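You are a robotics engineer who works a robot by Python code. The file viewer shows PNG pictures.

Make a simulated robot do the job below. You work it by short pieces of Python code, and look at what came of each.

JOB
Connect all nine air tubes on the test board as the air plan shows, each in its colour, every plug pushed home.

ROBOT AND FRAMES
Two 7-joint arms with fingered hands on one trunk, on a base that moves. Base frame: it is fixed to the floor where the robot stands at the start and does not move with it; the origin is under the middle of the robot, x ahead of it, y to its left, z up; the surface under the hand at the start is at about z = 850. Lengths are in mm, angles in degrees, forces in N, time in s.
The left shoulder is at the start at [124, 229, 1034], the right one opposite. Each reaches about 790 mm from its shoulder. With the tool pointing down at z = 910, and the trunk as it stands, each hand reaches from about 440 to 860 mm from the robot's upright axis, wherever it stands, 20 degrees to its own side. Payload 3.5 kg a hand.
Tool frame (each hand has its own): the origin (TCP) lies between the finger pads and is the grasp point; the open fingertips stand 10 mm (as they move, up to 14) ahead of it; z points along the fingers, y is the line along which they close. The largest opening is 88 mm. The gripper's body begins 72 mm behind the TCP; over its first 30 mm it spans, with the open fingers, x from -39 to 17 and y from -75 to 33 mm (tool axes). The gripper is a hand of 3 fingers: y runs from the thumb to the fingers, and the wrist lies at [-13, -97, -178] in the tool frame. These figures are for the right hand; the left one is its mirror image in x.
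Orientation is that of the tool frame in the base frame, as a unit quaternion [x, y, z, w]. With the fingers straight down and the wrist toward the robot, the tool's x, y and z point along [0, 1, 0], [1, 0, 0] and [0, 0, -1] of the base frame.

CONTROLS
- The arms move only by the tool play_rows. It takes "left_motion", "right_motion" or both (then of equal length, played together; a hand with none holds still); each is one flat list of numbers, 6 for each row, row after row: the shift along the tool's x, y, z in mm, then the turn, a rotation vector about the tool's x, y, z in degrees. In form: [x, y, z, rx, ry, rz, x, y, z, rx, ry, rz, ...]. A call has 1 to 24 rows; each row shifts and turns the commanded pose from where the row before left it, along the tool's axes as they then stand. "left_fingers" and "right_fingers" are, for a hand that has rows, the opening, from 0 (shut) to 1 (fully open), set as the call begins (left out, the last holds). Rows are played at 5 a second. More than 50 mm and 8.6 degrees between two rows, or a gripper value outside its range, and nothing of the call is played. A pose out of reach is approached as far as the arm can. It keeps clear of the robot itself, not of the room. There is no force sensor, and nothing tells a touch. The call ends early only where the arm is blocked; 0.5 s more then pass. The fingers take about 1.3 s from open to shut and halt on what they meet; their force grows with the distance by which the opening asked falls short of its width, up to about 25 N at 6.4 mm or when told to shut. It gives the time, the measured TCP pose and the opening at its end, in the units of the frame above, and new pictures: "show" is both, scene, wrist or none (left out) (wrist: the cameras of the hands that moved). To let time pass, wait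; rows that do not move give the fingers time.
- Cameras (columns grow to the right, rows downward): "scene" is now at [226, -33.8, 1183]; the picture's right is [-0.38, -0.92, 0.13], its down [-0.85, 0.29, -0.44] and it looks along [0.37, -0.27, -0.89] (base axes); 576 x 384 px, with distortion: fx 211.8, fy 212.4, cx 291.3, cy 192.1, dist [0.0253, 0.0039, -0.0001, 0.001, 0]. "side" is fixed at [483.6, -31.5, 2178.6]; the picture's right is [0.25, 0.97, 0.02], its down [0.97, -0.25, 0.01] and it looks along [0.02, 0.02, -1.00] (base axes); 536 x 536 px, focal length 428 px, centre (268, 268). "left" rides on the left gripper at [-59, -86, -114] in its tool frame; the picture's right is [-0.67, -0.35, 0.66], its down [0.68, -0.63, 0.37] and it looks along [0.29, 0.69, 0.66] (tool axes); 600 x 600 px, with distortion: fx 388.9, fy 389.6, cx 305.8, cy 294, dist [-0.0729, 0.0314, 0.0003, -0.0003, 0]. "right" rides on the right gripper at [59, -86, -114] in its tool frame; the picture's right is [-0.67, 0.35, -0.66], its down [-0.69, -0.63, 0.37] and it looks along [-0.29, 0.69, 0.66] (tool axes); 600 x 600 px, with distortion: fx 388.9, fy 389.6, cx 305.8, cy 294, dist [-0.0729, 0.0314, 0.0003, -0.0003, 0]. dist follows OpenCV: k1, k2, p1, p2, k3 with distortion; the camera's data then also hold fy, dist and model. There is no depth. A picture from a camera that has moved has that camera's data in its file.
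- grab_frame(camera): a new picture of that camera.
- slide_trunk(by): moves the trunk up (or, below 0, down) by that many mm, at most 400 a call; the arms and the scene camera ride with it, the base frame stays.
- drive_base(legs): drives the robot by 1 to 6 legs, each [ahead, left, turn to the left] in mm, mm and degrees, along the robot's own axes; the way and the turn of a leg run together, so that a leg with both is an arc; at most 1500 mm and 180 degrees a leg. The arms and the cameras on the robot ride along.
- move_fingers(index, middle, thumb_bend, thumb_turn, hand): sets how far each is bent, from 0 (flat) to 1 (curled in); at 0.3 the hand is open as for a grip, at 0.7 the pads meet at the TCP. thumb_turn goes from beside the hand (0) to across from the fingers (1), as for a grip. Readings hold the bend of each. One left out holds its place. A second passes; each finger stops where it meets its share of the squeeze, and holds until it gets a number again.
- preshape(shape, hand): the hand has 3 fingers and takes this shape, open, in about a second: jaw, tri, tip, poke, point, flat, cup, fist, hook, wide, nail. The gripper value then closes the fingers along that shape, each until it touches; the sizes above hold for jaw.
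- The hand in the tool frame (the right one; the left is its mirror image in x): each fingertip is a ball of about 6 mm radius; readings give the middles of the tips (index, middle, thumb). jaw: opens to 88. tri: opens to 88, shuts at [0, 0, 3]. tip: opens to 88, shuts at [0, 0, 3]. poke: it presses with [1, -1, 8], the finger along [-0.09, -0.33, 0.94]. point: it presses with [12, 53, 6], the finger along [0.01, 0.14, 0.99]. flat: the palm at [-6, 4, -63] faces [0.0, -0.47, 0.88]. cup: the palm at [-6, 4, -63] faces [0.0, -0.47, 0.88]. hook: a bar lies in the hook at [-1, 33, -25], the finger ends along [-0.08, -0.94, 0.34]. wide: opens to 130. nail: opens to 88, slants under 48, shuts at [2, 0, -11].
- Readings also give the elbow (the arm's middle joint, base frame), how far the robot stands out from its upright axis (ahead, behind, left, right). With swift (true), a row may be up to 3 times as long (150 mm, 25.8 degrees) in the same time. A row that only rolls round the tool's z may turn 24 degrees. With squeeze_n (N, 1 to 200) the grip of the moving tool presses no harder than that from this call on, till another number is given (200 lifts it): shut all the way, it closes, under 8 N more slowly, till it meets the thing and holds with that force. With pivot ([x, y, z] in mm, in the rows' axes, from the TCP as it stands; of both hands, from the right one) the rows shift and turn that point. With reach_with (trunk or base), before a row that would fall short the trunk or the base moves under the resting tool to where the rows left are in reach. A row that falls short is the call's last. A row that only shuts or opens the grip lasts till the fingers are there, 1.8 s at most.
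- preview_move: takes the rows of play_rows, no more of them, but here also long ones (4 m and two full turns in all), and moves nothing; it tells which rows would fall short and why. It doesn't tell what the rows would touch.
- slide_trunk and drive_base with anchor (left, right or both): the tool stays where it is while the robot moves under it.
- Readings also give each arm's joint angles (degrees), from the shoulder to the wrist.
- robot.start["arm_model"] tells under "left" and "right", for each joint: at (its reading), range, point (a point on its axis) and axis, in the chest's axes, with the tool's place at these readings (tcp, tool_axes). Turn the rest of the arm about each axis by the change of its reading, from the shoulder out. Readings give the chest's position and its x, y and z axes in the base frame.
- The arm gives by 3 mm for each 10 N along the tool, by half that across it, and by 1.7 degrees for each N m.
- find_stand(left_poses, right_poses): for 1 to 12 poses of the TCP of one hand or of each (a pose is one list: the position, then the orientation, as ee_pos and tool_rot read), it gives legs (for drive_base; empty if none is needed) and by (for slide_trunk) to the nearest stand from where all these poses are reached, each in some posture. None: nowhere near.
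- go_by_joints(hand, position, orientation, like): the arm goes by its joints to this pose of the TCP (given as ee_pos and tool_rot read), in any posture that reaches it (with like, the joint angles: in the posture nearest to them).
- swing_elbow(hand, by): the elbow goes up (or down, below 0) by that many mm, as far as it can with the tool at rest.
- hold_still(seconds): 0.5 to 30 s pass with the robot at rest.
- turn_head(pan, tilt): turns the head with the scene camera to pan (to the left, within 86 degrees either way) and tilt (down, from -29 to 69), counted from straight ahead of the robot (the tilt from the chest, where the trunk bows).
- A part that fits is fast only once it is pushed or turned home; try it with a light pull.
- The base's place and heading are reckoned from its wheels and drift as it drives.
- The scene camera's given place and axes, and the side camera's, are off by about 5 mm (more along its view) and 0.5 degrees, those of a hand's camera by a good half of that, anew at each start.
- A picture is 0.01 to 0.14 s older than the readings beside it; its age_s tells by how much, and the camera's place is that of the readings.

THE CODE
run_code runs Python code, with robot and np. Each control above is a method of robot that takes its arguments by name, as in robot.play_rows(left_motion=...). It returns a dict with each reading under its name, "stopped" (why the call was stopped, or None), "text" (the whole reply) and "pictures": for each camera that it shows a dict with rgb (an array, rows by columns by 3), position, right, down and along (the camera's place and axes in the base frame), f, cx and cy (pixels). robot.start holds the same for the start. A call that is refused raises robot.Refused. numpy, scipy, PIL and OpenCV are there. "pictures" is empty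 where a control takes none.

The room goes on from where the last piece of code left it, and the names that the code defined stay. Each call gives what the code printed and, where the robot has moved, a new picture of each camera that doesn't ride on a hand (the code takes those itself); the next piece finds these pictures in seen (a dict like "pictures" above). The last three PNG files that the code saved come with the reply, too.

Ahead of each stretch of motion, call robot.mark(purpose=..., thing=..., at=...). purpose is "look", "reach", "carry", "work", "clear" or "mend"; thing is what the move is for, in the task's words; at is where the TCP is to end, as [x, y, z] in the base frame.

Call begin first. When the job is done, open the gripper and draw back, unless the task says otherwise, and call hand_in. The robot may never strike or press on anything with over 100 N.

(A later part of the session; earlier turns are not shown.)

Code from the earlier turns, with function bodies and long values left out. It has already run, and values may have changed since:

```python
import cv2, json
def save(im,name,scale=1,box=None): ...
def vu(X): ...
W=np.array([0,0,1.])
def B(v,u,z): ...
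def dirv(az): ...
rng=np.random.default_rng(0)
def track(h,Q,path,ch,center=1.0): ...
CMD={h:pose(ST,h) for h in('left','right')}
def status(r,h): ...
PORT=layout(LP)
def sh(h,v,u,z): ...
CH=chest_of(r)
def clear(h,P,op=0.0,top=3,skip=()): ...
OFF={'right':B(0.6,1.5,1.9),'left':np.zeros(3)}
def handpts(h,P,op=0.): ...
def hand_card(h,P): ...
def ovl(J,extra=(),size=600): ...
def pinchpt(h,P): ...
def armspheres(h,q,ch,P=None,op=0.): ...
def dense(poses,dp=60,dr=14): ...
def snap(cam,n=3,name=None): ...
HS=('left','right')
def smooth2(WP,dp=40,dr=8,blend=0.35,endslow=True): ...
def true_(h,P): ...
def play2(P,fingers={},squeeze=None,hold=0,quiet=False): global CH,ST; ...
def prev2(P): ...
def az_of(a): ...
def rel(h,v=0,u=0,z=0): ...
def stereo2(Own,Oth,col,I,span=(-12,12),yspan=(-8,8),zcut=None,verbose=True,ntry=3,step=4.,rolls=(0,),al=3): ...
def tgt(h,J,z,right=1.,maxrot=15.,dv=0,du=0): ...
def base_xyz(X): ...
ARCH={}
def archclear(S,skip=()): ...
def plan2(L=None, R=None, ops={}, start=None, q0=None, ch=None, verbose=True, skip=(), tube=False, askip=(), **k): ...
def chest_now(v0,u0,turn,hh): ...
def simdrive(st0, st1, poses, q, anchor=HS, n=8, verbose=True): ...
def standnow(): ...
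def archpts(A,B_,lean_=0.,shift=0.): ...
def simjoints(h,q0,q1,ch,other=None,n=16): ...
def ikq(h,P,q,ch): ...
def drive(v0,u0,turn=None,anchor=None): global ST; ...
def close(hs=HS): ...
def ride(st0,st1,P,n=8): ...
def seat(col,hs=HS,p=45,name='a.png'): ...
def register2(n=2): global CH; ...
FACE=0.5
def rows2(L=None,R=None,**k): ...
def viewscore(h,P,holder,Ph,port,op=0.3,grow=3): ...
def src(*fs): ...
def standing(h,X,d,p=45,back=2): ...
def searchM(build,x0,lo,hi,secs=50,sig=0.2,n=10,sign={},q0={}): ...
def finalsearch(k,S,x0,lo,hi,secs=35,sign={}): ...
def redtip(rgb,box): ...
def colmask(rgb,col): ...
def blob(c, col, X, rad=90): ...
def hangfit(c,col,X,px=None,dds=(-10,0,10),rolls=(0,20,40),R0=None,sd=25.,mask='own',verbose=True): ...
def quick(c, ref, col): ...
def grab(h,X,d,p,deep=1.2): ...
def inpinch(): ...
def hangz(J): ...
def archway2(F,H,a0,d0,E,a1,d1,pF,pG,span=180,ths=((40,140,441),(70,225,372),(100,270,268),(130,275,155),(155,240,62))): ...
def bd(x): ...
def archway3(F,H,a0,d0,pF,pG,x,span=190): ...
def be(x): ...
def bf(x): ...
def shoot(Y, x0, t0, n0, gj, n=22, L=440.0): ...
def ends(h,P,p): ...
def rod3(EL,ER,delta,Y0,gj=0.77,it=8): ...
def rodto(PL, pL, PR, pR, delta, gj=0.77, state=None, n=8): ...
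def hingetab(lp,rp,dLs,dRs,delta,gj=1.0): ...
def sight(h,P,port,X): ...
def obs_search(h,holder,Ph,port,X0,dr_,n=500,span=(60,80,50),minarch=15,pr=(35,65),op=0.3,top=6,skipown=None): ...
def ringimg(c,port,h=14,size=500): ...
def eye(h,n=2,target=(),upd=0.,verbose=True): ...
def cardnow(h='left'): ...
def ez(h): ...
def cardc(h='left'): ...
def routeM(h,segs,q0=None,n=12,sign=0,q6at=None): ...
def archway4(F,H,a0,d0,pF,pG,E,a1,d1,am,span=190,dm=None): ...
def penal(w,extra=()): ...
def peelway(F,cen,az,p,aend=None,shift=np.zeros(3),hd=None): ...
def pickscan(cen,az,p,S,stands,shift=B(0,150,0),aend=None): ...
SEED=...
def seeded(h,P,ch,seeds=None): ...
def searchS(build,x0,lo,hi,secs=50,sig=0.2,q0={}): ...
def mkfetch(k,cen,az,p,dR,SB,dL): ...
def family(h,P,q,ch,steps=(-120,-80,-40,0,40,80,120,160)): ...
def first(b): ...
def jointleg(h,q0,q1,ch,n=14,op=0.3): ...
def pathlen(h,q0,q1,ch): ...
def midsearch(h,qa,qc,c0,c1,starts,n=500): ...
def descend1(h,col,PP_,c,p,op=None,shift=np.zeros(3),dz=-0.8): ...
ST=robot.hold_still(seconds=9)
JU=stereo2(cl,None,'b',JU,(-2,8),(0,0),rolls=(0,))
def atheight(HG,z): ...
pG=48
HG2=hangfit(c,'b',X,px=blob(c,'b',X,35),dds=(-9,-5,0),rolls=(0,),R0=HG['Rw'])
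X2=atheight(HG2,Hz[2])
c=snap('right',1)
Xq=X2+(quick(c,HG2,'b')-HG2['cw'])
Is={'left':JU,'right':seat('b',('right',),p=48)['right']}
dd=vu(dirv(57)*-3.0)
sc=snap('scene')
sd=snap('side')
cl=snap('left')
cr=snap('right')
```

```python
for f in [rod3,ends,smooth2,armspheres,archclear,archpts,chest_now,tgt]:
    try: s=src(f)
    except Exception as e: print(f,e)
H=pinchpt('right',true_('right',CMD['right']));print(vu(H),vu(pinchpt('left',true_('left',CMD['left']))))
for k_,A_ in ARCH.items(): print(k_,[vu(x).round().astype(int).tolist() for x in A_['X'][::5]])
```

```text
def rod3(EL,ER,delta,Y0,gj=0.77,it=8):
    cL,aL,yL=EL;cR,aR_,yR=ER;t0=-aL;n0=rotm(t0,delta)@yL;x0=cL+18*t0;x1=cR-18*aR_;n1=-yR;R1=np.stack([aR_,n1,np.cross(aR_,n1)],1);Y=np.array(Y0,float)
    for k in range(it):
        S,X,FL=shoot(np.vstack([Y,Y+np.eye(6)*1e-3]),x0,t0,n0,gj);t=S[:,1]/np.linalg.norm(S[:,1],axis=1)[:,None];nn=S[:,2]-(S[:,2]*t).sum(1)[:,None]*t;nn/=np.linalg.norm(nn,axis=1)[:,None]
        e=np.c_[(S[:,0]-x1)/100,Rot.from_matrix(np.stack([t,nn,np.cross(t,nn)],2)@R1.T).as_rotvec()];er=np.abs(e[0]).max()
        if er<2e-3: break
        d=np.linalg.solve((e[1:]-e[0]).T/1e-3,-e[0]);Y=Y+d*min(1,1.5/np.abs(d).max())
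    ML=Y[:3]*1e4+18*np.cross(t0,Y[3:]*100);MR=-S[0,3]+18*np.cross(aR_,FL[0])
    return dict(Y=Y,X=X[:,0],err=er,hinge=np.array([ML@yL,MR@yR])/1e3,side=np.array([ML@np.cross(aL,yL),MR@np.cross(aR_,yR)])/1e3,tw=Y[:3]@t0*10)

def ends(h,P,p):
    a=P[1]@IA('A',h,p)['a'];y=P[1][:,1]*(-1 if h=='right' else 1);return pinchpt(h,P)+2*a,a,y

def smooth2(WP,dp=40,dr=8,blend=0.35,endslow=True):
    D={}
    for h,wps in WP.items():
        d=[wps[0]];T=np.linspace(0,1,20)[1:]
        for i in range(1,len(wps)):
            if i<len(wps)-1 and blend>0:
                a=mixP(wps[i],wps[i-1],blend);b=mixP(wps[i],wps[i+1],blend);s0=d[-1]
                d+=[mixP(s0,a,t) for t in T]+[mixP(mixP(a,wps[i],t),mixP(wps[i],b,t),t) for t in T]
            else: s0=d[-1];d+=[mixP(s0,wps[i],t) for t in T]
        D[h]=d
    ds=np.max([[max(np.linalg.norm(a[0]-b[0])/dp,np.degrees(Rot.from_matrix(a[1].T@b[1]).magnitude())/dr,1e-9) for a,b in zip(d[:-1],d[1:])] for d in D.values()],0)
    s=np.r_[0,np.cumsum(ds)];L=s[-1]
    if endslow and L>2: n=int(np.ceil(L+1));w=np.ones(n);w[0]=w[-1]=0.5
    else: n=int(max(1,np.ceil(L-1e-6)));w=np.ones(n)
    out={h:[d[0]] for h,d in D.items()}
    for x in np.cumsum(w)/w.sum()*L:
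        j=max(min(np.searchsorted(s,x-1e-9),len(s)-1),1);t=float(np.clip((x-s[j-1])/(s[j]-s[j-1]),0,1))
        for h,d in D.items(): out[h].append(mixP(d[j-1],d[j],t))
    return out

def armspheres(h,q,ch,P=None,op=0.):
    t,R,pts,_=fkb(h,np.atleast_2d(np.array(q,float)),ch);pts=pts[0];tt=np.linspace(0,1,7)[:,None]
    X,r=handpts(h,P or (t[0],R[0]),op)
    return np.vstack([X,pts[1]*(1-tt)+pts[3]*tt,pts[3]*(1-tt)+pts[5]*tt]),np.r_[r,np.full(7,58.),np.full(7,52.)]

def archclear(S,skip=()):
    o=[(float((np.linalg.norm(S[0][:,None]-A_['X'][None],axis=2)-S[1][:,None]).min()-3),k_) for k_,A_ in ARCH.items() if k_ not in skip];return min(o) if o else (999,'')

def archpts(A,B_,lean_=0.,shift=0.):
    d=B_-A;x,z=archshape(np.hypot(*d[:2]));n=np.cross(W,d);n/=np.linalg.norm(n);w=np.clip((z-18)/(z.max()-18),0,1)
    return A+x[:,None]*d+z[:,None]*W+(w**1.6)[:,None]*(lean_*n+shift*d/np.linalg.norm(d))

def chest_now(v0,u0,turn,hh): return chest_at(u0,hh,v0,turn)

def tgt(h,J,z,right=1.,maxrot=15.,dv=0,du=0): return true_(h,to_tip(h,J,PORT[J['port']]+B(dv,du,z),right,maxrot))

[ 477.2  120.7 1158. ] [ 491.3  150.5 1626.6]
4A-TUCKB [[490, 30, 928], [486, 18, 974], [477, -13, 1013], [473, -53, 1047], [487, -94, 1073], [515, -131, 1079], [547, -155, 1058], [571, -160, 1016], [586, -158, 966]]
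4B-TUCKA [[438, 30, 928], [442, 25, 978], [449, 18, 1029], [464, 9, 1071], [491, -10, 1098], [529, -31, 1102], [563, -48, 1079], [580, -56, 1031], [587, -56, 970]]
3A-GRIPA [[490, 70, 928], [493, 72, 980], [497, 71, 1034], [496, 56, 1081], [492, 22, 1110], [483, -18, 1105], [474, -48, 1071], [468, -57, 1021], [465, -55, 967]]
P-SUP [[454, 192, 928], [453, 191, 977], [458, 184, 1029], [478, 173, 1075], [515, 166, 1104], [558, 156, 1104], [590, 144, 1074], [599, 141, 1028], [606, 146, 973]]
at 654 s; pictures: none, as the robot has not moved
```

```python
PL0=true_('left',CMD['left']);PR0=true_('right',CMD['right'])
print('stem L',az_of(PL0[1]@Is['left']['a']),np.degrees(np.arcsin((PL0[1]@Is['left']['a'])[2])),'R lean',vu(PR0[1]@Is['right']['a']*57.3))
for pe in(46,55):
  for E,a1,am,d1 in((B(407,68,1185),55,46,63),(B(407,68,1185),52,46,56),(B(420,80,1185),50,46,54)):
    w=archway4('left',H,55,57,(68,pe),50,E,a1,d1,am,span=195)
    print(pe,vu(E),a1,am,d1);P,info,q1=plan2(w['left'],w['right'],tube=True)
    r_=rodto(w['left'][-1],68,w['right'][-1],51,-2,2.);print('   hinge',r_['hinge'].round(1),'side',r_['side'].round(1),'tw %.1f'%r_['tw'],r_['err']<0.01)
```

```text
stem L 92.25212807289283 75.7206340558285 R lean [ -3.2  -2.1 -57.2]
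46 [ 406.8   68.  1185. ] 55 46 63
   left {'err': 0.0, 'mg': 30, 'ez': 1312, 'card': 130, 'self': 53, 'clear': ('thumb/plugP', 256.8, 20), 'q': [68, 100, -62, 109, 130, -37, 49], 'arch': (89, 'P-SUP', 20), 'archend': 89}
   right {'err': 0.0, 'mg': 37, 'ez': 1166, 'card': 229, 'self': 163, 'clear': ('index/plug3A', 223.8, 1), 'q': [72, 29, -41, 93, 84, -69, 91], 'arch': (72, 'P-SUP', 1), 'archend': 104}
   {'gap': (181, 20), 'rows': 20, 'tube': [(33, 32), (46, 33), (72, 83), (99, 94), (125, 97), (152, 100), (180, 105), (207, 109), (228, 109), (243, 110), (257, 111), (265, 113), (269, 114), (271, 116), (269, 117), (260, 119), (248, 122), (234, 124), (218, 126), (202, 123), (195, 111)]}
   hinge [-25.6 -21.7] side [ 2. -2.] tw -1.3 True
46 [ 406.8   68.  1185. ] 52 46 56
   left {'err': 0.0, 'mg': 30, 'ez': 1301, 'card': 121, 'self': 53, 'clear': ('thumb/plugP', 257.8, 20), 'q': [65, 96, -57, 104, 134, -42, 44], 'arch': (85, 'P-SUP', 20), 'archend': 85}
   right {'err': 0.0, 'mg': 37, 'ez': 1164, 'card': 229, 'self': 163, 'clear': ('index/plug3A', 223.8, 1), 'q': [71, 28, -41, 97, 76, -73, 103], 'arch': (72, 'P-SUP', 1), 'archend': 105}
   {'gap': (181, 20), 'rows': 20, 'tube': [(33, 32), (46, 33), (72, 83), (98, 94), (125, 97), (152, 100), (180, 105), (207, 109), (228, 109), (243, 110), (256, 111), (265, 113), (269, 114), (271, 116), (269, 117), (260, 119), (248, 122), (234, 124), (218, 126), (202, 120), (195, 107)]}
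   hinge [-25.6 -21.8] side [ 0.7 -1.2] tw -0.4 True
46 [ 419.8   80.  1185. ] 50 46 54
   left {'err': 0.0, 'mg': 24, 'ez': 1290, 'card': 113, 'self': 53, 'clear': ('index/plugSUP', 258.2, 20), 'q': [61, 94, -52, 98, 140, -47, 38], 'arch': (91, 'P-SUP', 20), 'archend': 91}
   right {'err': 0.0, 'mg': 37, 'ez': 1165, 'card': 229, 'self': 163, 'clear': ('index/plug3A', 223.9, 1), 'q': [72, 25, -41, 96, 72, -74, 107], 'arch': (72, 'P-SUP', 1), 'archend': 101}
   {'gap': (181, 20), 'rows': 20, 'tube': [(33, 32), (46, 33), (72, 83), (98, 93), (125, 95), (152, 98), (180, 102), (207, 106), (228, 110), (243, 111), (256, 112), (265, 113), (269, 114), (271, 116), (269, 117), (260, 118), (248, 120), (234, 122), (218, 124), (202, 125), (195, 112)]}
   hinge [-25.6 -21.8] side [ 0.7 -1.2] tw -0.4 True
55 [ 406.8   68.  1185. ] 55 46 63
   left {'err': 0.0, 'mg': 21, 'ez': 1300, 'card': 121, 'self': 52, 'clear': ('thumb/plugP', 256.7, 21), 'q': [56, 99, -52, 108, 143, -32, 37], 'arch': (89, 'P-SUP', 21), 'archend': 89}
   right {'err': 0.0, 'mg': 37, 'ez': 1166, 'card': 229, 'self': 163, 'clear': ('index/plug3A', 223.8, 1), 'q': [72, 29, -41, 93, 84, -69, 91], 'arch': (72, 'P-SUP', 1), 'archend': 104}
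   {'gap': (180, 21), 'rows': 21, 'tube': [(33, 32), (46, 33), (71, 83), (97, 94), (122, 96), (148, 100), (175, 104), (201, 108), (223, 109), (238, 110), (251, 111), (262, 112), (267, 113), (270, 115), (271, 116), (267, 118), (257, 120), (245, 122), (232, 124), (217, 126), (202, 122), (195, 111)]}
   hinge [-19.  -16.8] side [ 1.6 -1.3] tw -1.4 True
55 [ 406.8   68.  1185. ] 52 46 56
   left {'err': 0.0, 'mg': 19, 'ez': 1282, 'card': 107, 'self': 52, 'clear': ('thumb/plugP', 257.7, 21), 'q': [52, 95, -46, 103, 145, -38, 35], 'arch': (85, 'P-SUP', 21), 'archend': 85}
   right {'err': 0.0, 'mg': 37, 'ez': 1164, 'card': 229, 'self': 163, 'clear': ('index/plug3A', 223.8, 1), 'q': [71, 28, -41, 97, 76, -73, 103], 'arch': (72, 'P-SUP', 1), 'archend': 105}
   {'gap': (181, 21), 'rows': 21, 'tube': [(33, 32), (46, 33), (71, 83), (97, 94), (122, 96), (148, 100), (174, 104), (201, 108), (222, 109), (238, 110), (251, 111), (262, 112), (267, 113), (270, 115), (271, 116), (267, 118), (257, 120), (245, 122), (232, 124), (217, 126), (202, 119), (195, 107)]}
   hinge [-19.1 -16.9] side [ 0.6 -0.8] tw -0.5 True
55 [ 419.8   80.  1185. ] 50 46 54
   left {'err': 0.0, 'mg': 16, 'ez': 1265, 'card': 94, 'self': 53, 'clear': ('index/plugSUP', 258.2, 21), 'q': [48, 91, -39, 96, 148, -46, 33], 'arch': (91, 'P-SUP', 21), 'archend': 91}
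   right {'err': 0.0, 'mg': 37, 'ez': 1165, 'card': 229, 'self': 163, 'clear': ('index/plug3A', 223.8, 1), 'q': [72, 25, -41, 96, 72, -74, 107], 'arch': (72, 'P-SUP', 1), 'archend': 101}
   {'gap': (181, 21), 'rows': 21, 'tube': [(33, 32), (46, 33), (71, 83), (97, 93), (122, 95), (148, 98), (174, 101), (201, 105), (222, 109), (238, 111), (251, 112), (261, 113), (267, 114), (270, 115), (271, 116), (267, 117), (257, 119), (245, 120), (232, 122), (217, 124), (202, 125), (195, 112)]}
   hinge [-19.1 -16.9] side [ 0.6 -0.8] tw -0.5 True
at 654 s; pictures: none, as the robot has not moved
```

```python
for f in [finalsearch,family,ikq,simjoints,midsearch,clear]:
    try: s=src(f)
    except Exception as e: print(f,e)
def loads(PL,PR,pL=46,pR=48,delta=-2,tag=''):
    r_=rodto(PL,pL,PR,pR,delta,2.,n=12);X=r_['X'];print(tag,'hinge',r_['hinge'].round(1),'side',r_['side'].round(1),'tw %.1f'%r_['tw'],'ok' if r_['err']<0.01 else 'BAD','apex',vu(X[X[:,2].argmax()]).round(),'arch',round(archclear((X,np.full(len(X),3.)))[0]));return r_
for dR in(45,60,75):
    PR=standing('right',PORT['1A']+W*35,dR,48)
    for X,dL in((B(520,370,960),-136),(B(520,340,960),-120),(PORT['STOPA']+W*35,-138),(PORT['STOPA']+W*35,-120),(PORT['STOPA']+W*35,-100)):
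        loads(standing('left',X,dL,46),PR,tag=f'{dR} {vu(X)} {dL}')
```

```text
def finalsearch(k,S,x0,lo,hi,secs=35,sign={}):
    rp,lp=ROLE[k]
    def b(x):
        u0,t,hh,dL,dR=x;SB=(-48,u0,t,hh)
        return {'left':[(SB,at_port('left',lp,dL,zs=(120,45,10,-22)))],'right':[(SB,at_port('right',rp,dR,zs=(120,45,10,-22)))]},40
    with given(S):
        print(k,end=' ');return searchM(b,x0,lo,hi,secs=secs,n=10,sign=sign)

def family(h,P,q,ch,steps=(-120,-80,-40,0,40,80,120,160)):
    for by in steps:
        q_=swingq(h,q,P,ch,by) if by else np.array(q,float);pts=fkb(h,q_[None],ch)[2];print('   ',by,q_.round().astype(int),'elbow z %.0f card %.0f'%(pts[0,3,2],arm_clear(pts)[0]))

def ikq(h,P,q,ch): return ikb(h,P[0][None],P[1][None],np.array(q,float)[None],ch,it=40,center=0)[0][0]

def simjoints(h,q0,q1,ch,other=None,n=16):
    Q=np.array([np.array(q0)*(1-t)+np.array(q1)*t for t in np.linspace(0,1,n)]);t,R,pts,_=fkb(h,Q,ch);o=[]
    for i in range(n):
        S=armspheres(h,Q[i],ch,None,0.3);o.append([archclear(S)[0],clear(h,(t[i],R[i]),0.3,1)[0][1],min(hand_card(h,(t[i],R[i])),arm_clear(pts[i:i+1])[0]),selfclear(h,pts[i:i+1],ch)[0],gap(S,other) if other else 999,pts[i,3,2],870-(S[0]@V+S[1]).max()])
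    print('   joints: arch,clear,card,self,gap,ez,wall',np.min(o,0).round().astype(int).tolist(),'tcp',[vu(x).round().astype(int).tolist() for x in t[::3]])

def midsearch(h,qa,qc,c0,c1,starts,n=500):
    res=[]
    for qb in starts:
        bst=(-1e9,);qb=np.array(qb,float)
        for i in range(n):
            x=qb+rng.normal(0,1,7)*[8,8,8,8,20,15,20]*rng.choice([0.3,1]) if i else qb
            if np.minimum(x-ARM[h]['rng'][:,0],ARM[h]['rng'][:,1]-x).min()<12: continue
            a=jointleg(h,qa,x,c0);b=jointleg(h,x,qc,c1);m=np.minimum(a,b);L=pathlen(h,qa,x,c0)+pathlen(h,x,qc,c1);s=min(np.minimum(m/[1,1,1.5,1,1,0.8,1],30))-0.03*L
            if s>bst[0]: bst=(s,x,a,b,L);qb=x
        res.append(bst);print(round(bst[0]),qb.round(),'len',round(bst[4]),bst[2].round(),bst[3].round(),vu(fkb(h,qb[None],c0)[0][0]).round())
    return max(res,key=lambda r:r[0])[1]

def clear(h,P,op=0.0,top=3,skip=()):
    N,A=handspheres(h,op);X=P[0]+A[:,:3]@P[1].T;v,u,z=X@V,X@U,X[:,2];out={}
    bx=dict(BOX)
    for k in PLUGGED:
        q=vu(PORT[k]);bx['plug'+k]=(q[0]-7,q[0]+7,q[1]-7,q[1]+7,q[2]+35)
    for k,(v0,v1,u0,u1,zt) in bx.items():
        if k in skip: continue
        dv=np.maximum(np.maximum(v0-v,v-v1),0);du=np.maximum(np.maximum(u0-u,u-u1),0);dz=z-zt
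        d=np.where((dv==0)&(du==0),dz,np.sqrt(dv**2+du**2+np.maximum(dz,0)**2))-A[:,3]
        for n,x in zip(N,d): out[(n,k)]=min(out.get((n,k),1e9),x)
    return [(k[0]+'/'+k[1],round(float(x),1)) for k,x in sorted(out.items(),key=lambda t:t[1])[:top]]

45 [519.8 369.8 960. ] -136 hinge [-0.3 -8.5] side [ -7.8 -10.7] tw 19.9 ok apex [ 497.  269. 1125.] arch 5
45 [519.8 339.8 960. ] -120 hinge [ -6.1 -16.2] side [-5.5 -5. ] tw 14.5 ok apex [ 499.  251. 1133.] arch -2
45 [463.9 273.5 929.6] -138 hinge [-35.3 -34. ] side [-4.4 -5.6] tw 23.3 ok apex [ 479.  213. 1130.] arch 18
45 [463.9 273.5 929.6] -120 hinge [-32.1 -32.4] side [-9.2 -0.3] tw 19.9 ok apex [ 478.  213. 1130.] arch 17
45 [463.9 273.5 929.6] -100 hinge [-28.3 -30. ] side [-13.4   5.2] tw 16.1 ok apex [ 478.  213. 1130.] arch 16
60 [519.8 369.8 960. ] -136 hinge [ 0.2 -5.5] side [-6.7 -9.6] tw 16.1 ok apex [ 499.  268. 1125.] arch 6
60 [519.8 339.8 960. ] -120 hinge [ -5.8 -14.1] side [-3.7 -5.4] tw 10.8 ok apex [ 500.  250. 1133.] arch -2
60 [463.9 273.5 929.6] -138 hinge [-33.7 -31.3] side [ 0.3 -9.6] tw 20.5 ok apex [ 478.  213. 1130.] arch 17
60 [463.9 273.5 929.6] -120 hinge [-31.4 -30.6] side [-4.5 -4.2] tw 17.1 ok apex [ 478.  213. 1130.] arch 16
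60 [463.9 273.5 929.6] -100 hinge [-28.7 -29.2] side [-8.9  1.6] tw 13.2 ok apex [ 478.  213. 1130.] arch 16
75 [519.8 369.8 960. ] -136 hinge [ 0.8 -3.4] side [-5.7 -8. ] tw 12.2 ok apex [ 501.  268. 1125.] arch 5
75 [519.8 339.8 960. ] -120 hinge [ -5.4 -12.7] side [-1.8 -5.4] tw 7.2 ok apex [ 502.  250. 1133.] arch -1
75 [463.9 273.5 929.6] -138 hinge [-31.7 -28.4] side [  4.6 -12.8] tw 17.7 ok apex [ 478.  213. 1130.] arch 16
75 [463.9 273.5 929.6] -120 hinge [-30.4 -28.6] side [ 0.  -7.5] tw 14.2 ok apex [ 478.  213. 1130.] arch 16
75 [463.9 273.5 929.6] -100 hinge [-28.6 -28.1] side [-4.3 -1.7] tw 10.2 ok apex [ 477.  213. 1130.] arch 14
at 654 s; pictures: none, as the robot has not moved
```

```python
def hscan(h,port,ds,p=47,ops=(0.1,0.3)):
    for d in ds:
        o=[]
        for z,op in((35,0.1),(13.2,0.1),(13.2,0.3)):
            P=standing(h,PORT[port]+W*z,d,p);a=archclear(handpts(h,P,op));o.append((clear(h,P,op,1)[0],round(a[0]),a[1]))
        print(h,port,d,o,round(hand_card(h,P)))
hscan('right','1A',range(20,91,10));hscan('left','STOPA',range(-150,-89,10))
print(vu(PORT['1A']),vu(PORT['STOPA']),FACE)
print(SEED.keys() if isinstance(SEED,dict) else type(SEED))
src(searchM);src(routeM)
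```

```text
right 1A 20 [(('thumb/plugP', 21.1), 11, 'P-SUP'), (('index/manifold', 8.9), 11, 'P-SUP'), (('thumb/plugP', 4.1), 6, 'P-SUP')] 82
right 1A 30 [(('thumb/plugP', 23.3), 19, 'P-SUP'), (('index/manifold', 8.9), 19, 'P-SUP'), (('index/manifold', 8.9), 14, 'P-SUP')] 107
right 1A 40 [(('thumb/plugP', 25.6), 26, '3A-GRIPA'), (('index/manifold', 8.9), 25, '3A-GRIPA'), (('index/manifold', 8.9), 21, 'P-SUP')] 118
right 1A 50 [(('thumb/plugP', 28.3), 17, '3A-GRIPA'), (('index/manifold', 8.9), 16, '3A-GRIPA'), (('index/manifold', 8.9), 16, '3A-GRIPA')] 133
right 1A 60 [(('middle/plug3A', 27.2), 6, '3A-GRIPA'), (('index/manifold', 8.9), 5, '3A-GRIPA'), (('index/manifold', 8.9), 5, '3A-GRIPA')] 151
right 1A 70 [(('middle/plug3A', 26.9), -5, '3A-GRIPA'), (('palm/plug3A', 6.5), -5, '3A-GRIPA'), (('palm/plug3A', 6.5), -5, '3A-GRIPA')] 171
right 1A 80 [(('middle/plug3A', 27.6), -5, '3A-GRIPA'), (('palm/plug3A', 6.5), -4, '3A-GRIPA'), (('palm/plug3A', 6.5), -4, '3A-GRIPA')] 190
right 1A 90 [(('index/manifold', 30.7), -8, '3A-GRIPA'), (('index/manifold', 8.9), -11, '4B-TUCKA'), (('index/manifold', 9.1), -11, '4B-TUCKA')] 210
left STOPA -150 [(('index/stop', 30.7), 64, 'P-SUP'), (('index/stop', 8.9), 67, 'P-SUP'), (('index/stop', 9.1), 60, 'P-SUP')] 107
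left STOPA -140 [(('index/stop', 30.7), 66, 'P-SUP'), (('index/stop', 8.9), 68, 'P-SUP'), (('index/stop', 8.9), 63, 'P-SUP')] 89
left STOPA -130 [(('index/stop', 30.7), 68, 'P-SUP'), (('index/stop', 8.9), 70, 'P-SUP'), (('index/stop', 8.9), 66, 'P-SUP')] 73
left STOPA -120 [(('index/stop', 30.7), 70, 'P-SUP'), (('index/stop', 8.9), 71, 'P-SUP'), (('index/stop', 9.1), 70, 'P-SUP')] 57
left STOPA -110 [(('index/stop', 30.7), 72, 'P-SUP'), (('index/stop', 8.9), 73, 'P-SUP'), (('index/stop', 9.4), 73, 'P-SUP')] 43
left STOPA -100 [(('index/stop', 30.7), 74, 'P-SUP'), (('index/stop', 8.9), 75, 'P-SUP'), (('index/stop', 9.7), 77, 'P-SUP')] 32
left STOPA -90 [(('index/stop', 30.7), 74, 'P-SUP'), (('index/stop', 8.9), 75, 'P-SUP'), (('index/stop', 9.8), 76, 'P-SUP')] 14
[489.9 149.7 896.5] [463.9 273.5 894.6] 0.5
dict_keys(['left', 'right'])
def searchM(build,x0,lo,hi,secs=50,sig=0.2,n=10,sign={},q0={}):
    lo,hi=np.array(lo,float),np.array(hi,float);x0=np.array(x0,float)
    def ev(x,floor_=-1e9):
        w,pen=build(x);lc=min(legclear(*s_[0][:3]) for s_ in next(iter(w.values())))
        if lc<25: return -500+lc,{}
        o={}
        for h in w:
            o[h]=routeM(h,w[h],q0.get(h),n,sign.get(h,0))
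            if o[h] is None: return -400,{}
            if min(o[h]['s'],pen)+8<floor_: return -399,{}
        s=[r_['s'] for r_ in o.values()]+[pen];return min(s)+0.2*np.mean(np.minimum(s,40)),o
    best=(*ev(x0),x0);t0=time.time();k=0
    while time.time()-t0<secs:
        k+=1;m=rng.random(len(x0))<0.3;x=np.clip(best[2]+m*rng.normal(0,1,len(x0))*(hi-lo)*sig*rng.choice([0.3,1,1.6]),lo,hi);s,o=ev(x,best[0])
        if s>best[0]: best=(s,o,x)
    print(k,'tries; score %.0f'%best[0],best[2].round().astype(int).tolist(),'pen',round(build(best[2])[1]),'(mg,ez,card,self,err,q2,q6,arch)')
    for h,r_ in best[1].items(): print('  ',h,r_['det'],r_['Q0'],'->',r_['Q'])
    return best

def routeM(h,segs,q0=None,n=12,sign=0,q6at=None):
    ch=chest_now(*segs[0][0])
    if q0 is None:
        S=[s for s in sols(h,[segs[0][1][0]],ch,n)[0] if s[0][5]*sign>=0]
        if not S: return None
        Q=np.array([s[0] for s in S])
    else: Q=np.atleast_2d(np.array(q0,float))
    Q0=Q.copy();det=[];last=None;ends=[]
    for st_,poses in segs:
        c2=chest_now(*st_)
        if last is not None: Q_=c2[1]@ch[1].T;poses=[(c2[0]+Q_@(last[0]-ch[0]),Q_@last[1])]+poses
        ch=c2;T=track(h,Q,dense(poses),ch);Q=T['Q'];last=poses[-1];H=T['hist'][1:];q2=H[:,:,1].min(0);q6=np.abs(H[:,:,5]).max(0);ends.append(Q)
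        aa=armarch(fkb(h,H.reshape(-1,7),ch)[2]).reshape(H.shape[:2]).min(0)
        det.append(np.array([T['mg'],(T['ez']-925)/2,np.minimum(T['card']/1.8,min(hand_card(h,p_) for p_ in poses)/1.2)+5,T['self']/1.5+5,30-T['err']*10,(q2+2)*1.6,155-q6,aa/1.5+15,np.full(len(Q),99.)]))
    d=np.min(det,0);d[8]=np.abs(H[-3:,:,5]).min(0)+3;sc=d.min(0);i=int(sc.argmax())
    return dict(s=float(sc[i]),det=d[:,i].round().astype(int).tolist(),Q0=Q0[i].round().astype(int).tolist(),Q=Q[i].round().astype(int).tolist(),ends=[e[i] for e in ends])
at 654 s; pictures: none, as the robot has not moved
```

```python
S0=standnow()
def route_a(x,verbose=False):
    ev,eu,a1,d1,am,u0,t,hh,mv,mu,mz,md,dL,dR,rv,ru=x
    w=archway4('left',H,55,57,(68,47),50,B(ev,eu,1185),a1,d1,am,span=195);SB=(-46,u0,t,hh)
    Lm=standing('left',B(mv,mu,mz),md,47);Lo=standing('left',B(515,350,975),dL,47)
    L=[Lm,Lo,standing('left',PORT['STOPA']+W*45,dL,47),standing('left',PORT['STOPA']+W*13,dL,47)]
    R=[standing('right',B(rv,ru,1120),dR,48),standing('right',PORT['1A']+W*60,dR,48),standing('right',PORT['1A']+W*13,dR,48)]
    return {'left':[(S0,[PL0]+w['left']),(SB,L)],'right':[(S0,[PR0]+w['right']),(SB,R)]},40-0.25*abs(-196-dL-(dR-180)+2-45)
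q0={h:ST[h+'_joint angles'] for h in HS}
x0=[407,68,52,56,46,385,-30,200,484,273,1115,-110,-132,52,490,150]
lo=[380,30,40,44,35,330,-45,200,450,250,1060,-135,-140,45,450,100];hi=[450,130,66,70,60,430,-20,201,560,380,1200,-85,-110,55,520,160]
best=searchM(route_a,x0,lo,hi,secs=50,q0=q0)
```

```text
190 tries; score 21 [426, 46, 56, 45, 57, 383, -30, 200, 498, 260, 1072, -112, -123, 55, 477, 160] pen 38 (mg,ez,card,self,err,q2,q6,arch)
   left [20, 132, 17, 42, 30, 43, 18, 156, 15] [142, 29, -102, 43, 80, -123, 13] -> [74, 64, -108, 98, 105, 12, 35]
   right [37, 58, 107, 92, 30, 26, 78, 76, 43] [77, 14, -45, 80, 68, -68, 99] -> [49, 18, -49, 72, 40, -40, 90]
at 654 s; pictures: none, as the robot has not moved
```

```python
w=archway4('left',H,55,57,(68,47),50,B(420,55,1185),54,51,53,span=195)
P,info,q1=plan2(w['left'],w['right'],tube=True)
d0=np.linalg.norm(pinchpt('left',PL0)-H);print(round(d0),[round(np.linalg.norm(pinchpt('left',a)-pinchpt('right',b))) for a,b in zip(P['left'],P['right'])])
if prev2(P):
    robot.mark(purpose='carry',thing='blue tube for 1A - STOP A',at=base_xyz(P['left'][-1][0]))
    play2(P)
    Is=seat('blue',p=55)
    inpinch()
```

```text
left {'err': 0.0, 'mg': 30, 'ez': 1303, 'card': 122, 'self': 53, 'clear': ('index/plugSUP', 256.8, 20), 'q': [70, 95, -62, 103, 132, -39, 46], 'arch': (81, 'P-SUP', 20), 'archend': 81}
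   right {'err': 0.0, 'mg': 37, 'ez': 1163, 'card': 229, 'self': 163, 'clear': ('index/plug3A', 223.8, 1), 'q': [72, 27, -40, 95, 71, -75, 107], 'arch': (72, 'P-SUP', 1), 'archend': 92}
   {'gap': (183, 20), 'rows': 20, 'tube': [(33, 32), (46, 32), (72, 82), (99, 94), (125, 97), (152, 100), (180, 105), (207, 105), (228, 105), (243, 106), (257, 106), (265, 106), (269, 107), (271, 108), (269, 109), (260, 110), (248, 112), (234, 113), (218, 115), (202, 116), (195, 103)]}
470 [470, 467, 462, 458, 455, 449, 439, 430, 417, 400, 384, 367, 347, 329, 309, 286, 262, 241, 221, 203, 195]
every row is in reach
left vu [ 534.3  214.1 1186.2] meas-cmd(vu) [-1.9 -0.7 -1.1] rot [-0.1  0.   0. ] w 10.2 q [ 88  97 -85 104 138 -34  39] elbow [ 410.8  621.3 1329.2] t 659.6 stopped: None
right vu [ 420.2   54.1 1188.8] meas-cmd(vu) [-5.2 -2.   9.5] rot [ 0.2 -0.1  0.1] w 10.1 q [ 72  27 -40  95  72 -75 108] elbow [  14.7 -102.5 1167.8] t 659.6 stopped: None
Traceback (most recent call last):
  File "code394", line 7, in <module>
    Is=seat('blue',p=55)
  File "code222", line 5, in seat
    c=eye(h,1,verbose=False);J=stereo2(c,None,col,IA(TY[h],h,p),(-4,4),(-4,4),rolls=(0,15,-15),verbose=False);T_=np.array(c['tips'])[[0,2]];loc=(T_-J['c'])@J['R'];an=np.degrees(np.arctan2(loc[:,1],loc[:,0]))
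                               ~~~~~~~^^^^^^^^^^^^^^^^^^^^^^^^^^^^^^^^^^^^^^^^^^^^^^^^^^^^^^^^^^^^^^^^^^^^^^^
  File "code172", line 4, in normpic2
    def normpic2(c,col): d=normpic(c,col);d['tool']=c['tool'];return d
                           ~~~~~~~^^^^^^^
  File "code166", line 6, in normpic
    n={'y':((r+g)/2-b)/((r+g)/2+b+25),'b':(b-r)/(b+r+25),'r':(r-(g+b)/2)/(r+(g+b)/2+25)}[col]
      ~~~~~~~~~~~~~~~~~~~~~~~~~~~~~~~~~~~~~~~~~~~~~~~~~~~~~~~~~~~~~~~~~~~~~~~~~~~~~~~~~~^^^^^
KeyError: 'blue'
at 660 s; pictures: scene, side
```

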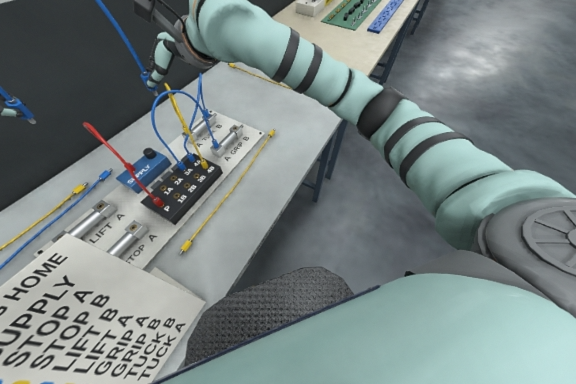

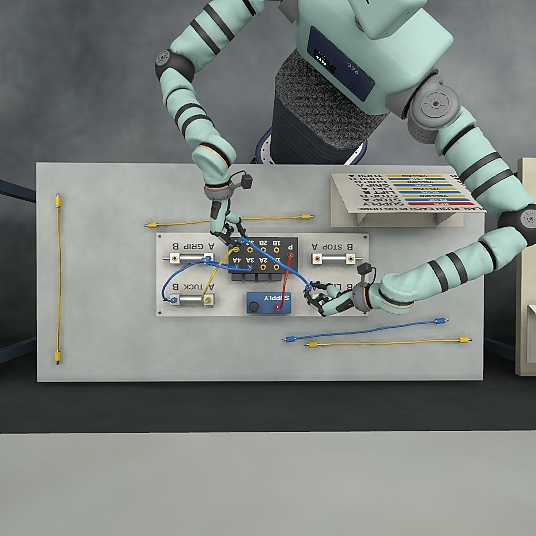

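```python
C={h:eye(h,2,verbose=False) for h in HS};ims=[]
for h in HS:
    o='left' if h=='right' else 'right'
    J=stereo2(C[h],None,'b',Is[h],(-12,12),(-6,6),rolls=(0,12,-12),verbose=False);print(h,'p %.1f'%J['p'],J['sup']);Is[h]=J;ims.append(ovl(J,size=520))
inpinch();save(np.hstack(ims),'a.png');save(np.hstack([C[h]['rgb'] for h in HS]),'b.png')
```

```text
left p 60.8 0.8897470369811885
right p 48.2 0.752493699063627
left centre-pinch in tool [2.6 0.3 2.9] along 3.7 yaw 1.8
right centre-pinch in tool [ 0.4 -0.1 -0.5] along -0.6 yaw -1.4
at 660 s; pictures: a.png, b.png
```

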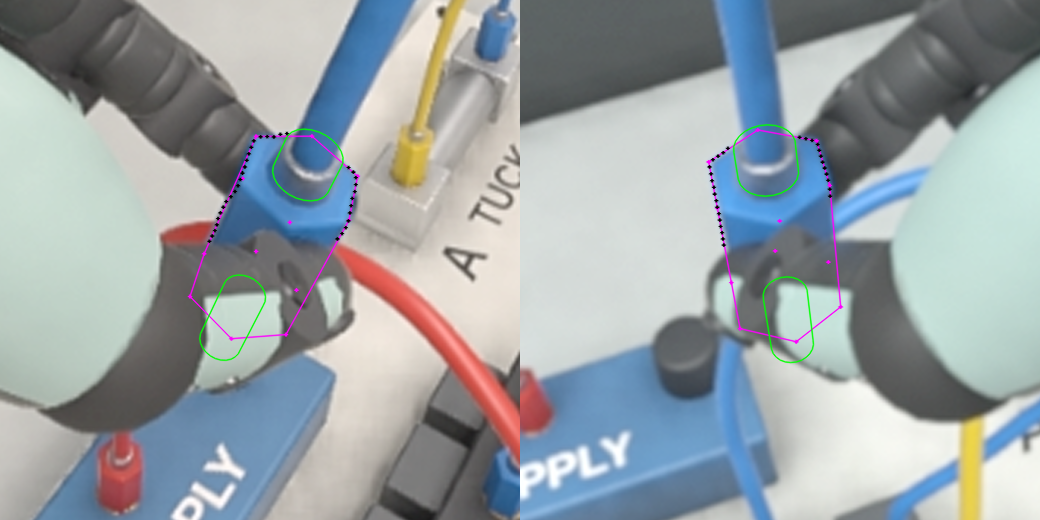

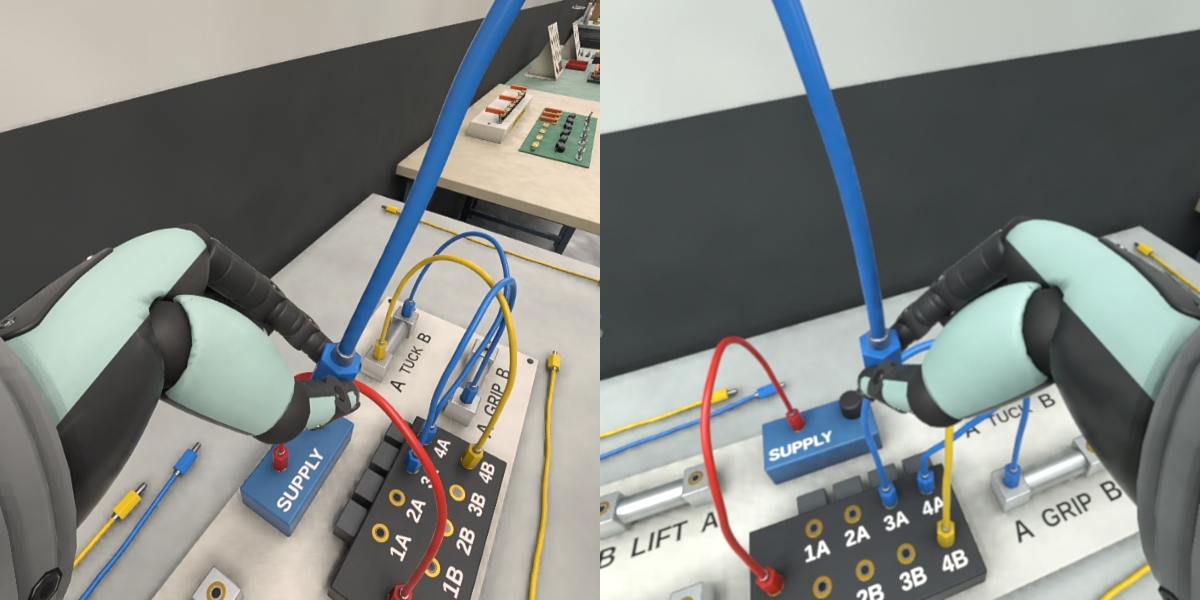

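```python
S0=standnow();P0={h:true_(h,CMD[h]) for h in HS};q0={h:ST[h+'_joint angles'] for h in HS}
def route_a2(x):
    u0,t,hh,mv,mu,mz,md,dL,dR,ov,ou=x
    SB=(-46,u0,t,hh)
    Lm=standing('left',B(mv,mu,mz),md,50);Lo=standing('left',B(ov,ou,975),dL,48)
    L=[Lm,Lo,standing('left',PORT['STOPA']+W*45,dL,46),standing('left',PORT['STOPA']+W*13,dL,46)]
    R=[standing('right',B(485,145,1100),dR,47),standing('right',PORT['1A']+W*60,dR,47),standing('right',PORT['1A']+W*13,dR,47)]
    return {'left':[(S0,[P0['left'],P0['left']]),(SB,L)],'right':[(S0,[P0['right'],P0['right']]),(SB,R)]},40-0.25*abs(-196-dL-(dR-180)+2-45)
x0=[383,-30,200,498,290,1072,-112,-128,53,510,345]
lo=[330,-45,200,450,250,1060,-135,-140,45,490,330];hi=[430,-20,201,560,380,1200,-85,-110,55,530,380]
best=searchM(route_a2,x0,lo,hi,secs=50,q0=q0)
x=best[2];SB=(-46,x[0],x[1],200)
simdrive(S0,SB,P0,q0,anchor=());ride(S0,SB,P0)
```

```text
343 tries; score 27 [385, -36, 200, 489, 288, 1060, -111, -139, 55, 490, 356] pen 34 (mg,ez,card,self,err,q2,q6,arch)
   left [22, 151, 42, 160, 30, 113, 119, 156, 22] [88, 97, -85, 104, 138, -34, 39] -> [73, 68, -108, 93, 28, 20, 100]
   right [35, 65, 108, 87, 30, 22, 81, 76, 40] [72, 27, -40, 95, 72, -75, 108] -> [54, 12, -52, 64, 46, -37, 83]
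   drive (mg,card,arch,clear,err) {'left': [27, 129, 87, 256, 0], 'right': [50, 198, 89, 250, 0]} leg 171
   tube to arches [109, 117, 125, 129, 129, 123, 117, 113] ends [ 547.  318. 1185.] [ 448.  150. 1185.]
at 660 s; pictures: none, as the robot has not moved
```

```python
robot.mark(purpose='carry',thing='blue tube for 1A - STOP A',at=base_xyz(B(448,150,1185)))
drive(-46,385,-35);print(register2());print(standnow())
C={h:eye(h,2,('1A','STOPA'),upd=1.) for h in HS};ims=[]
for h in HS:
    J=stereo2(C[h],None,'b',Is[h],(-10,10),(-6,6),rolls=(0,12,-12),verbose=False);print(h,'p %.1f'%J['p'],J['sup']);Is[h]=J;ims.append(ovl(J,size=520));status(ST,h)
inpinch();save(np.hstack(ims),'a.png');save(np.hstack([C[h]['rgb'] for h in HS]),'b.png')
```

```text
leg [-27.  40.   6.] now (array([-45.8, 384.5]), np.float64(-34.83162702972037)) None | time_s: 661.9
drift [1.4 0.3] turn 0.00 14
True
(np.float64(-44.4), np.float64(384.8), np.float64(-34.828162268939394), 202.0)
left fix by 1A 1B 2A 2B STOPA LIFTA LIFTB true-cmd [-1.4 -4.5 -0.7]
right fix by 1A 1B 2A 2B 3B STOPA LIFTA true-cmd [-7.4 -5.9  9.3]
left p 57.2 0.8787337665715493
left vu [ 551.2  330.4 1187.4] meas-cmd(vu) [-0.3 -0.6  1.3] rot [0. 0. 0.] w 11.9 q [ 88  97 -85 104 138 -34  39] elbow [ 378.9  716.8 1327.6] t 661.9 stopped: None
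right p 45.9 0.7879582670955317
right vu [ 452.1  158.3 1188.9] meas-cmd(vu) [-6.7 -3.   9.2] rot [ 0. -0.  0.] w 10.1 q [ 72  27 -40  96  72 -75 108] elbow [  61.9  -45.6 1168. ] t 661.9 stopped: None
left centre-pinch in tool [1.  0.3 1.6] along 1.7 yaw -0.8
right centre-pinch in tool [ 1.7  0.  -0.5] along -1.6 yaw -6.8
at 664 s; pictures: scene, side, a.png, b.png
```

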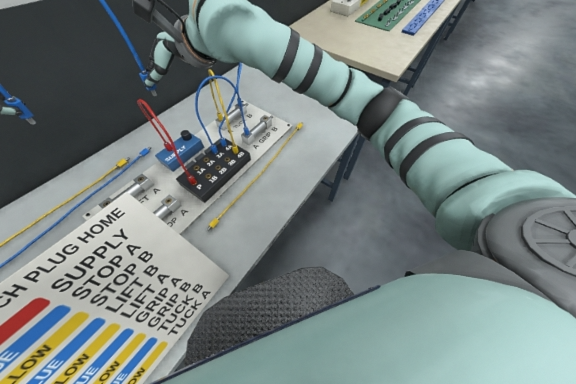

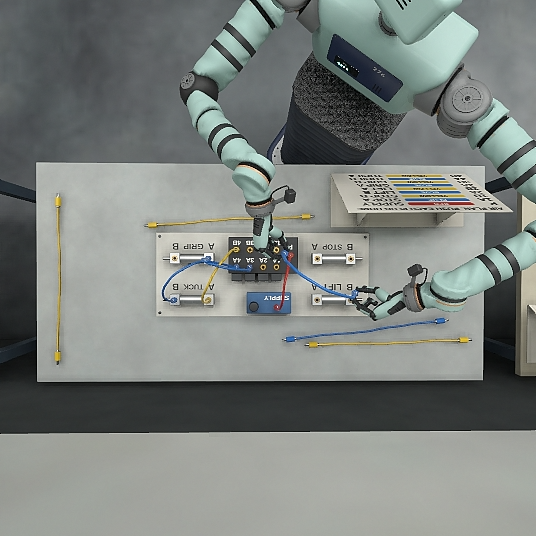

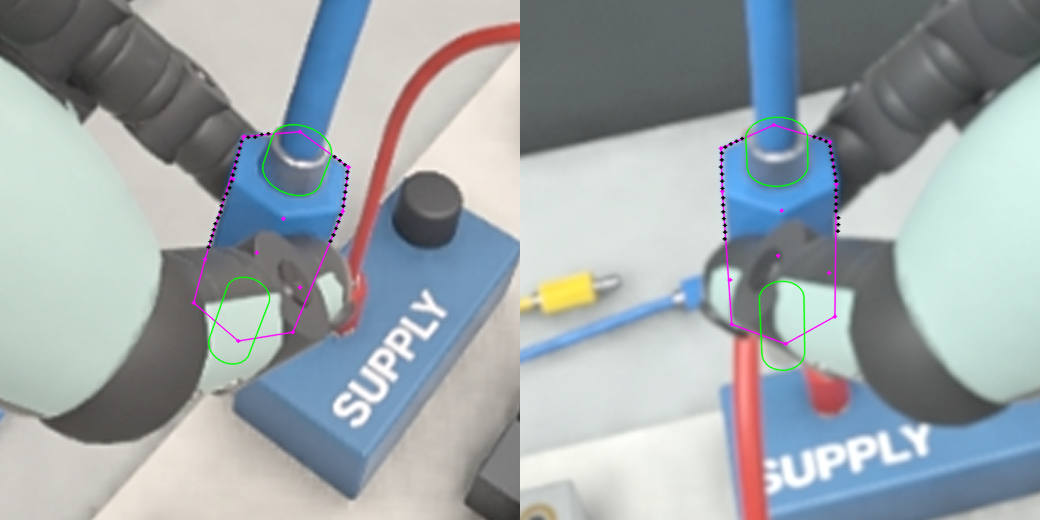

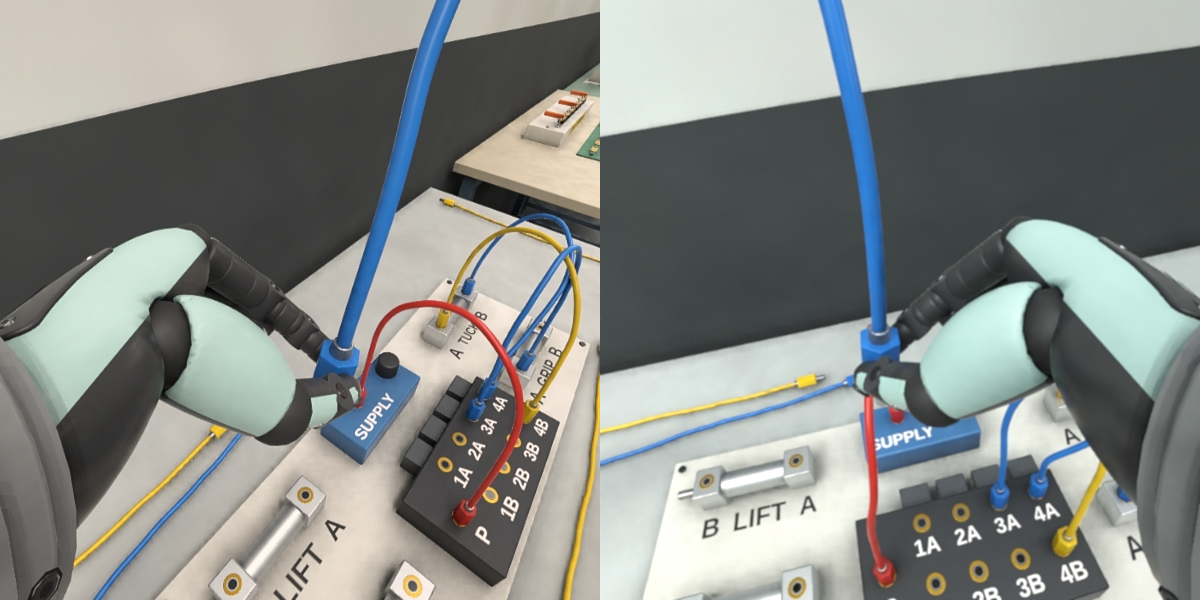

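```python
dR=52;PRh=standing('right',PORT['1A']+W*33,dR,46)
res=obs_search('left','right',PRh,'1A',B(505,345,965),(-145,-120),n=300,span=(45,35,25),pr=(50,55),op=0.1,top=8)
for o in res[:5]: loads(o[-1],PRh,pL=o[4]+2,pR=46,tag=str(o[2:5]))
```

```text
[0.59 1.  ] [537. 327. 959.] -121 50 327 -90 35 56 arch 151 [ 38.  77. -56.  96. 134. -18.  11.]
[0.58 1.  ] [490. 322. 941.] -120 50 315 -80 32 52 arch 123 [ 41.  80. -67. 106. 118.  -4.  21.]
[0.57 0.98] [494. 316. 945.] -120 50 313 -81 34 52 arch 120 [ 42.  80. -67. 105. 118.  -5.  22.]
[0.57 0.98] [529. 320. 969.] -122 52 329 -90 36 54 arch 141 [ 37.  77. -54.  97. 135. -19.  11.]
[0.56 1.  ] [538. 322. 990.] -129 53 348 -94 38 55 arch 147 [ 39.  75. -50.  90. 148. -34.   4.]
[0.56 0.98] [534. 314. 981.] -124 51 331 -91 39 53 arch 139 [ 41.  77. -55.  96. 136. -22.  12.]
[0.56 0.98] [517. 312. 973.] -120 54 327 -87 37 52 arch 128 [ 36.  77. -54. 100. 133. -15.  14.]
[0.55 1.  ] [533. 355. 967.] -121 52 356 -90 33 57 arch 172 [ 29.  80. -47.  98. 142. -21.   5.]
(array([537., 327., 959.]), -121, 50) hinge [ -9. -18.] side [-3.7 -3.7] tw 9.9 ok apex [ 508.  242. 1134.] arch 1
(array([490., 322., 941.]), -120, 50) hinge [-17.  -21.4] side [-6.2 -4.8] tw 16.4 ok apex [ 484.  228. 1127.] arch 3
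(array([494., 316., 945.]), -120, 50) hinge [-17.1 -23. ] side [-5.6 -4.6] tw 15.6 ok apex [ 484.  223. 1130.] arch 6
(array([529., 320., 969.]), -122, 52) hinge [ -9.4 -21.8] side [-3.3 -4.3] tw 10.7 ok apex [ 500.  233. 1140.] arch 8
(array([538., 322., 990.]), -129, 53) hinge [ -3.9 -21.8] side [-2.4 -6.8] tw 11.1 ok apex [ 495.  226. 1148.] arch 11
at 664 s; pictures: none, as the robot has not moved
```

```python
P0={h:true_(h,CMD[h]) for h in HS};q0={h:ST[h+'_joint angles'] for h in HS}
def plugS(h,P,p=46):
    c,a,y=ends(h,P,p);return np.array([c+a*s for s in(-60,-40,-20,0,14,26)]),np.array([3,3,4,8,8,3.])
def rway(x): return [standing('right',B(*x[:3]),x[3],46),standing('right',B(*x[4:7]),x[7],46),standing('right',PORT['1A']+W*38,dR,46)]
def rscore(x):
    pp=dense([P0['right']]+rway(x),20,6)
    return min(min(archclear(handpts('right',p_,0.1))[0],archclear(plugS('right',p_))[0]) for p_ in pp[:-2])-0.03*sum(np.linalg.norm(a[0]-b[0]) for a,b in zip(pp,pp[1:]))
x=np.array([455,135,1100,52,475,135,1000,50.]);s=rscore(x)
for i in range(250):
    y=x+rng.normal(0,1,8)*[10,10,10,3,8,8,10,3]*rng.choice([0.4,1]);y[[3,7]]=np.clip(y[[3,7]],42,58);y[2]=np.clip(y[2],1060,1130);y[6]=np.clip(y[6],960,1020);t=rscore(y)
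    if t>s: x,s=y,t
print(x.round(),round(s,1));xr=x
pp=dense([P0['right']]+rway(x),20,6);print([(round(archclear(handpts('right',p_,0.1))[0]),round(archclear(plugS('right',p_))[0])) for p_ in pp])
for X,d in((B(500,355,965),-135),(B(515,350,965),-130),(B(490,350,960),-138),(B(520,365,960),-136)):
    Po=standing('left',X,d,52);r_=loads(Po,PRh,pL=54,pR=46,tag=str((vu(X),d)));print('    view',np.round(viewscore('left',Po,'right',PRh,'1A',0.1),2),'sight',round(sight('left',Po,'1A',r_['X'])),round(sight('left',Po,'1A',ARCH['P-SUP']['X'])))
    for M,dm in((B(489,300,1075),-111),(B(485,288,1060),-108),(B(480,310,1080),-105),(B(500,320,1080),-115)):
        T=track('left',q0['left'],dense([P0['left'],standing('left',M,dm,52)],25,5),CH);T2=track('left',T['Q'],dense([standing('left',M,dm,52),Po],25,5),CH)
        print('      ',vu(M),dm,T['Q'][0].round(),T2['Q'][0].round(),'card',round(T['card'][0]),round(T2['card'][0]))
```

```text
[ 442.  117. 1118.   53.  428.  129. 1006.   44.] 25.4
[(90, 73), (79, 64), (72, 59), (68, 58), (69, 61), (63, 56), (58, 53), (55, 52), (53, 52), (53, 52), (53, 53), (44, 46), (38, 39), (34, 37), (25, 40), (14, 44)]
(array([499.8, 354.8, 965. ]), -135) hinge [ -5.2 -15. ] side [ -5.8 -11.3] tw 19.8 ok apex [ 480.  255. 1131.] arch 2
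    view [  1.   361.59 -88.4   31.92] sight 38 37
       [ 488.8  299.9 1075. ] -111 [ 61.  92. -73. 122.  47. -18. 121.] [  81.   82. -118.   95.   22.   36.  102.] card 75 75
       [ 484.8  287.9 1060. ] -108 [ 56.  88. -67. 123.  37. -25. 133.] [  78.   82. -114.   95.   19.   35.  105.] card 57 57
       [ 479.8  309.9 1080. ] -105 [ 60.  95. -72. 129.  34. -27. 141.] [  75.   83. -110.   95.   15.   34.  108.] card 57 57
       [ 499.8  319.9 1080. ] -115 [ 76.  96. -90. 118.  81.  -6.  79.] [ 22.  71. -31.  94. 139. -45.   7.] card 95 -30
(array([514.8, 349.8, 965. ]), -130) hinge [ -4.9 -15. ] side [-5.1 -8.8] tw 16.4 ok apex [ 491.  252. 1132.] arch -1
    view [  1.   355.58 -89.55  32.52] sight 69 38
       [ 488.8  299.9 1075. ] -111 [ 61.  92. -73. 122.  47. -18. 121.] [  79.   82. -116.   95.   28.   32.  102.] card 75 75
       [ 484.8  287.9 1060. ] -108 [ 56.  88. -67. 123.  37. -25. 133.] [  77.   82. -112.   95.   24.   31.  105.] card 57 57
       [ 479.8  309.9 1080. ] -105 [ 60.  95. -72. 129.  34. -27. 141.] [  74.   83. -108.   95.   20.   30.  108.] card 57 57
       [ 499.8  319.9 1080. ] -115 [ 76.  96. -90. 118.  81.  -6.  79.] [ 23.  72. -33.  94. 136. -39.   9.] card 95 -25
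(array([489.8, 349.8, 960. ]), -138) hinge [ -8.4 -16.8] side [ -5.5 -12.3] tw 21.8 ok apex [ 475.  254. 1130.] arch 4
    view [  1.   355.55 -87.5   31.57] sight 19 36
       [ 488.8  299.9 1075. ] -111 [ 61.  92. -73. 122.  47. -18. 121.] [  80.   80. -118.   94.   19.   38.  102.] card 75 75
       [ 484.8  287.9 1060. ] -108 [ 56.  88. -67. 123.  37. -25. 133.] [  78.   81. -115.   94.   17.   37.  105.] card 57 57
       [ 479.8  309.9 1080. ] -105 [ 60.  95. -72. 129.  34. -27. 141.] [  75.   81. -111.   94.   14.   36.  107.] card 57 57
       [ 499.8  319.9 1080. ] -115 [ 76.  96. -90. 118.  81.  -6.  79.] [ 22.  70. -32.  93. 140. -47.   6.] card 95 -35
(array([519.8, 364.8, 960. ]), -136) hinge [-2.4 -9.8] side [ -6.5 -10.3] tw 18.0 ok apex [ 495.  264. 1126.] arch 3
    view [  1.   367.95 -92.39  30.39] sight 54 40
       [ 488.8  299.9 1075. ] -111 [ 61.  92. -73. 122.  47. -18. 121.] [  79.   80. -118.   88.   17.   42.  104.] card 75 75
       [ 484.8  287.9 1060. ] -108 [ 56.  88. -67. 123.  37. -25. 133.] [  77.   80. -115.   88.   15.   42.  106.] card 57 57
       [ 479.8  309.9 1080. ] -105 [ 60.  95. -72. 129.  34. -27. 141.] [  75.   81. -111.   88.   12.   41.  108.] card 57 57
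       [ 499.8  319.9 1080. ] -115 [ 76.  96. -90. 118.  81.  -6.  79.] [ 22.  67. -27.  87. 140. -53.   7.] card 95 -41
at 664 s; pictures: none, as the robot has not moved
```

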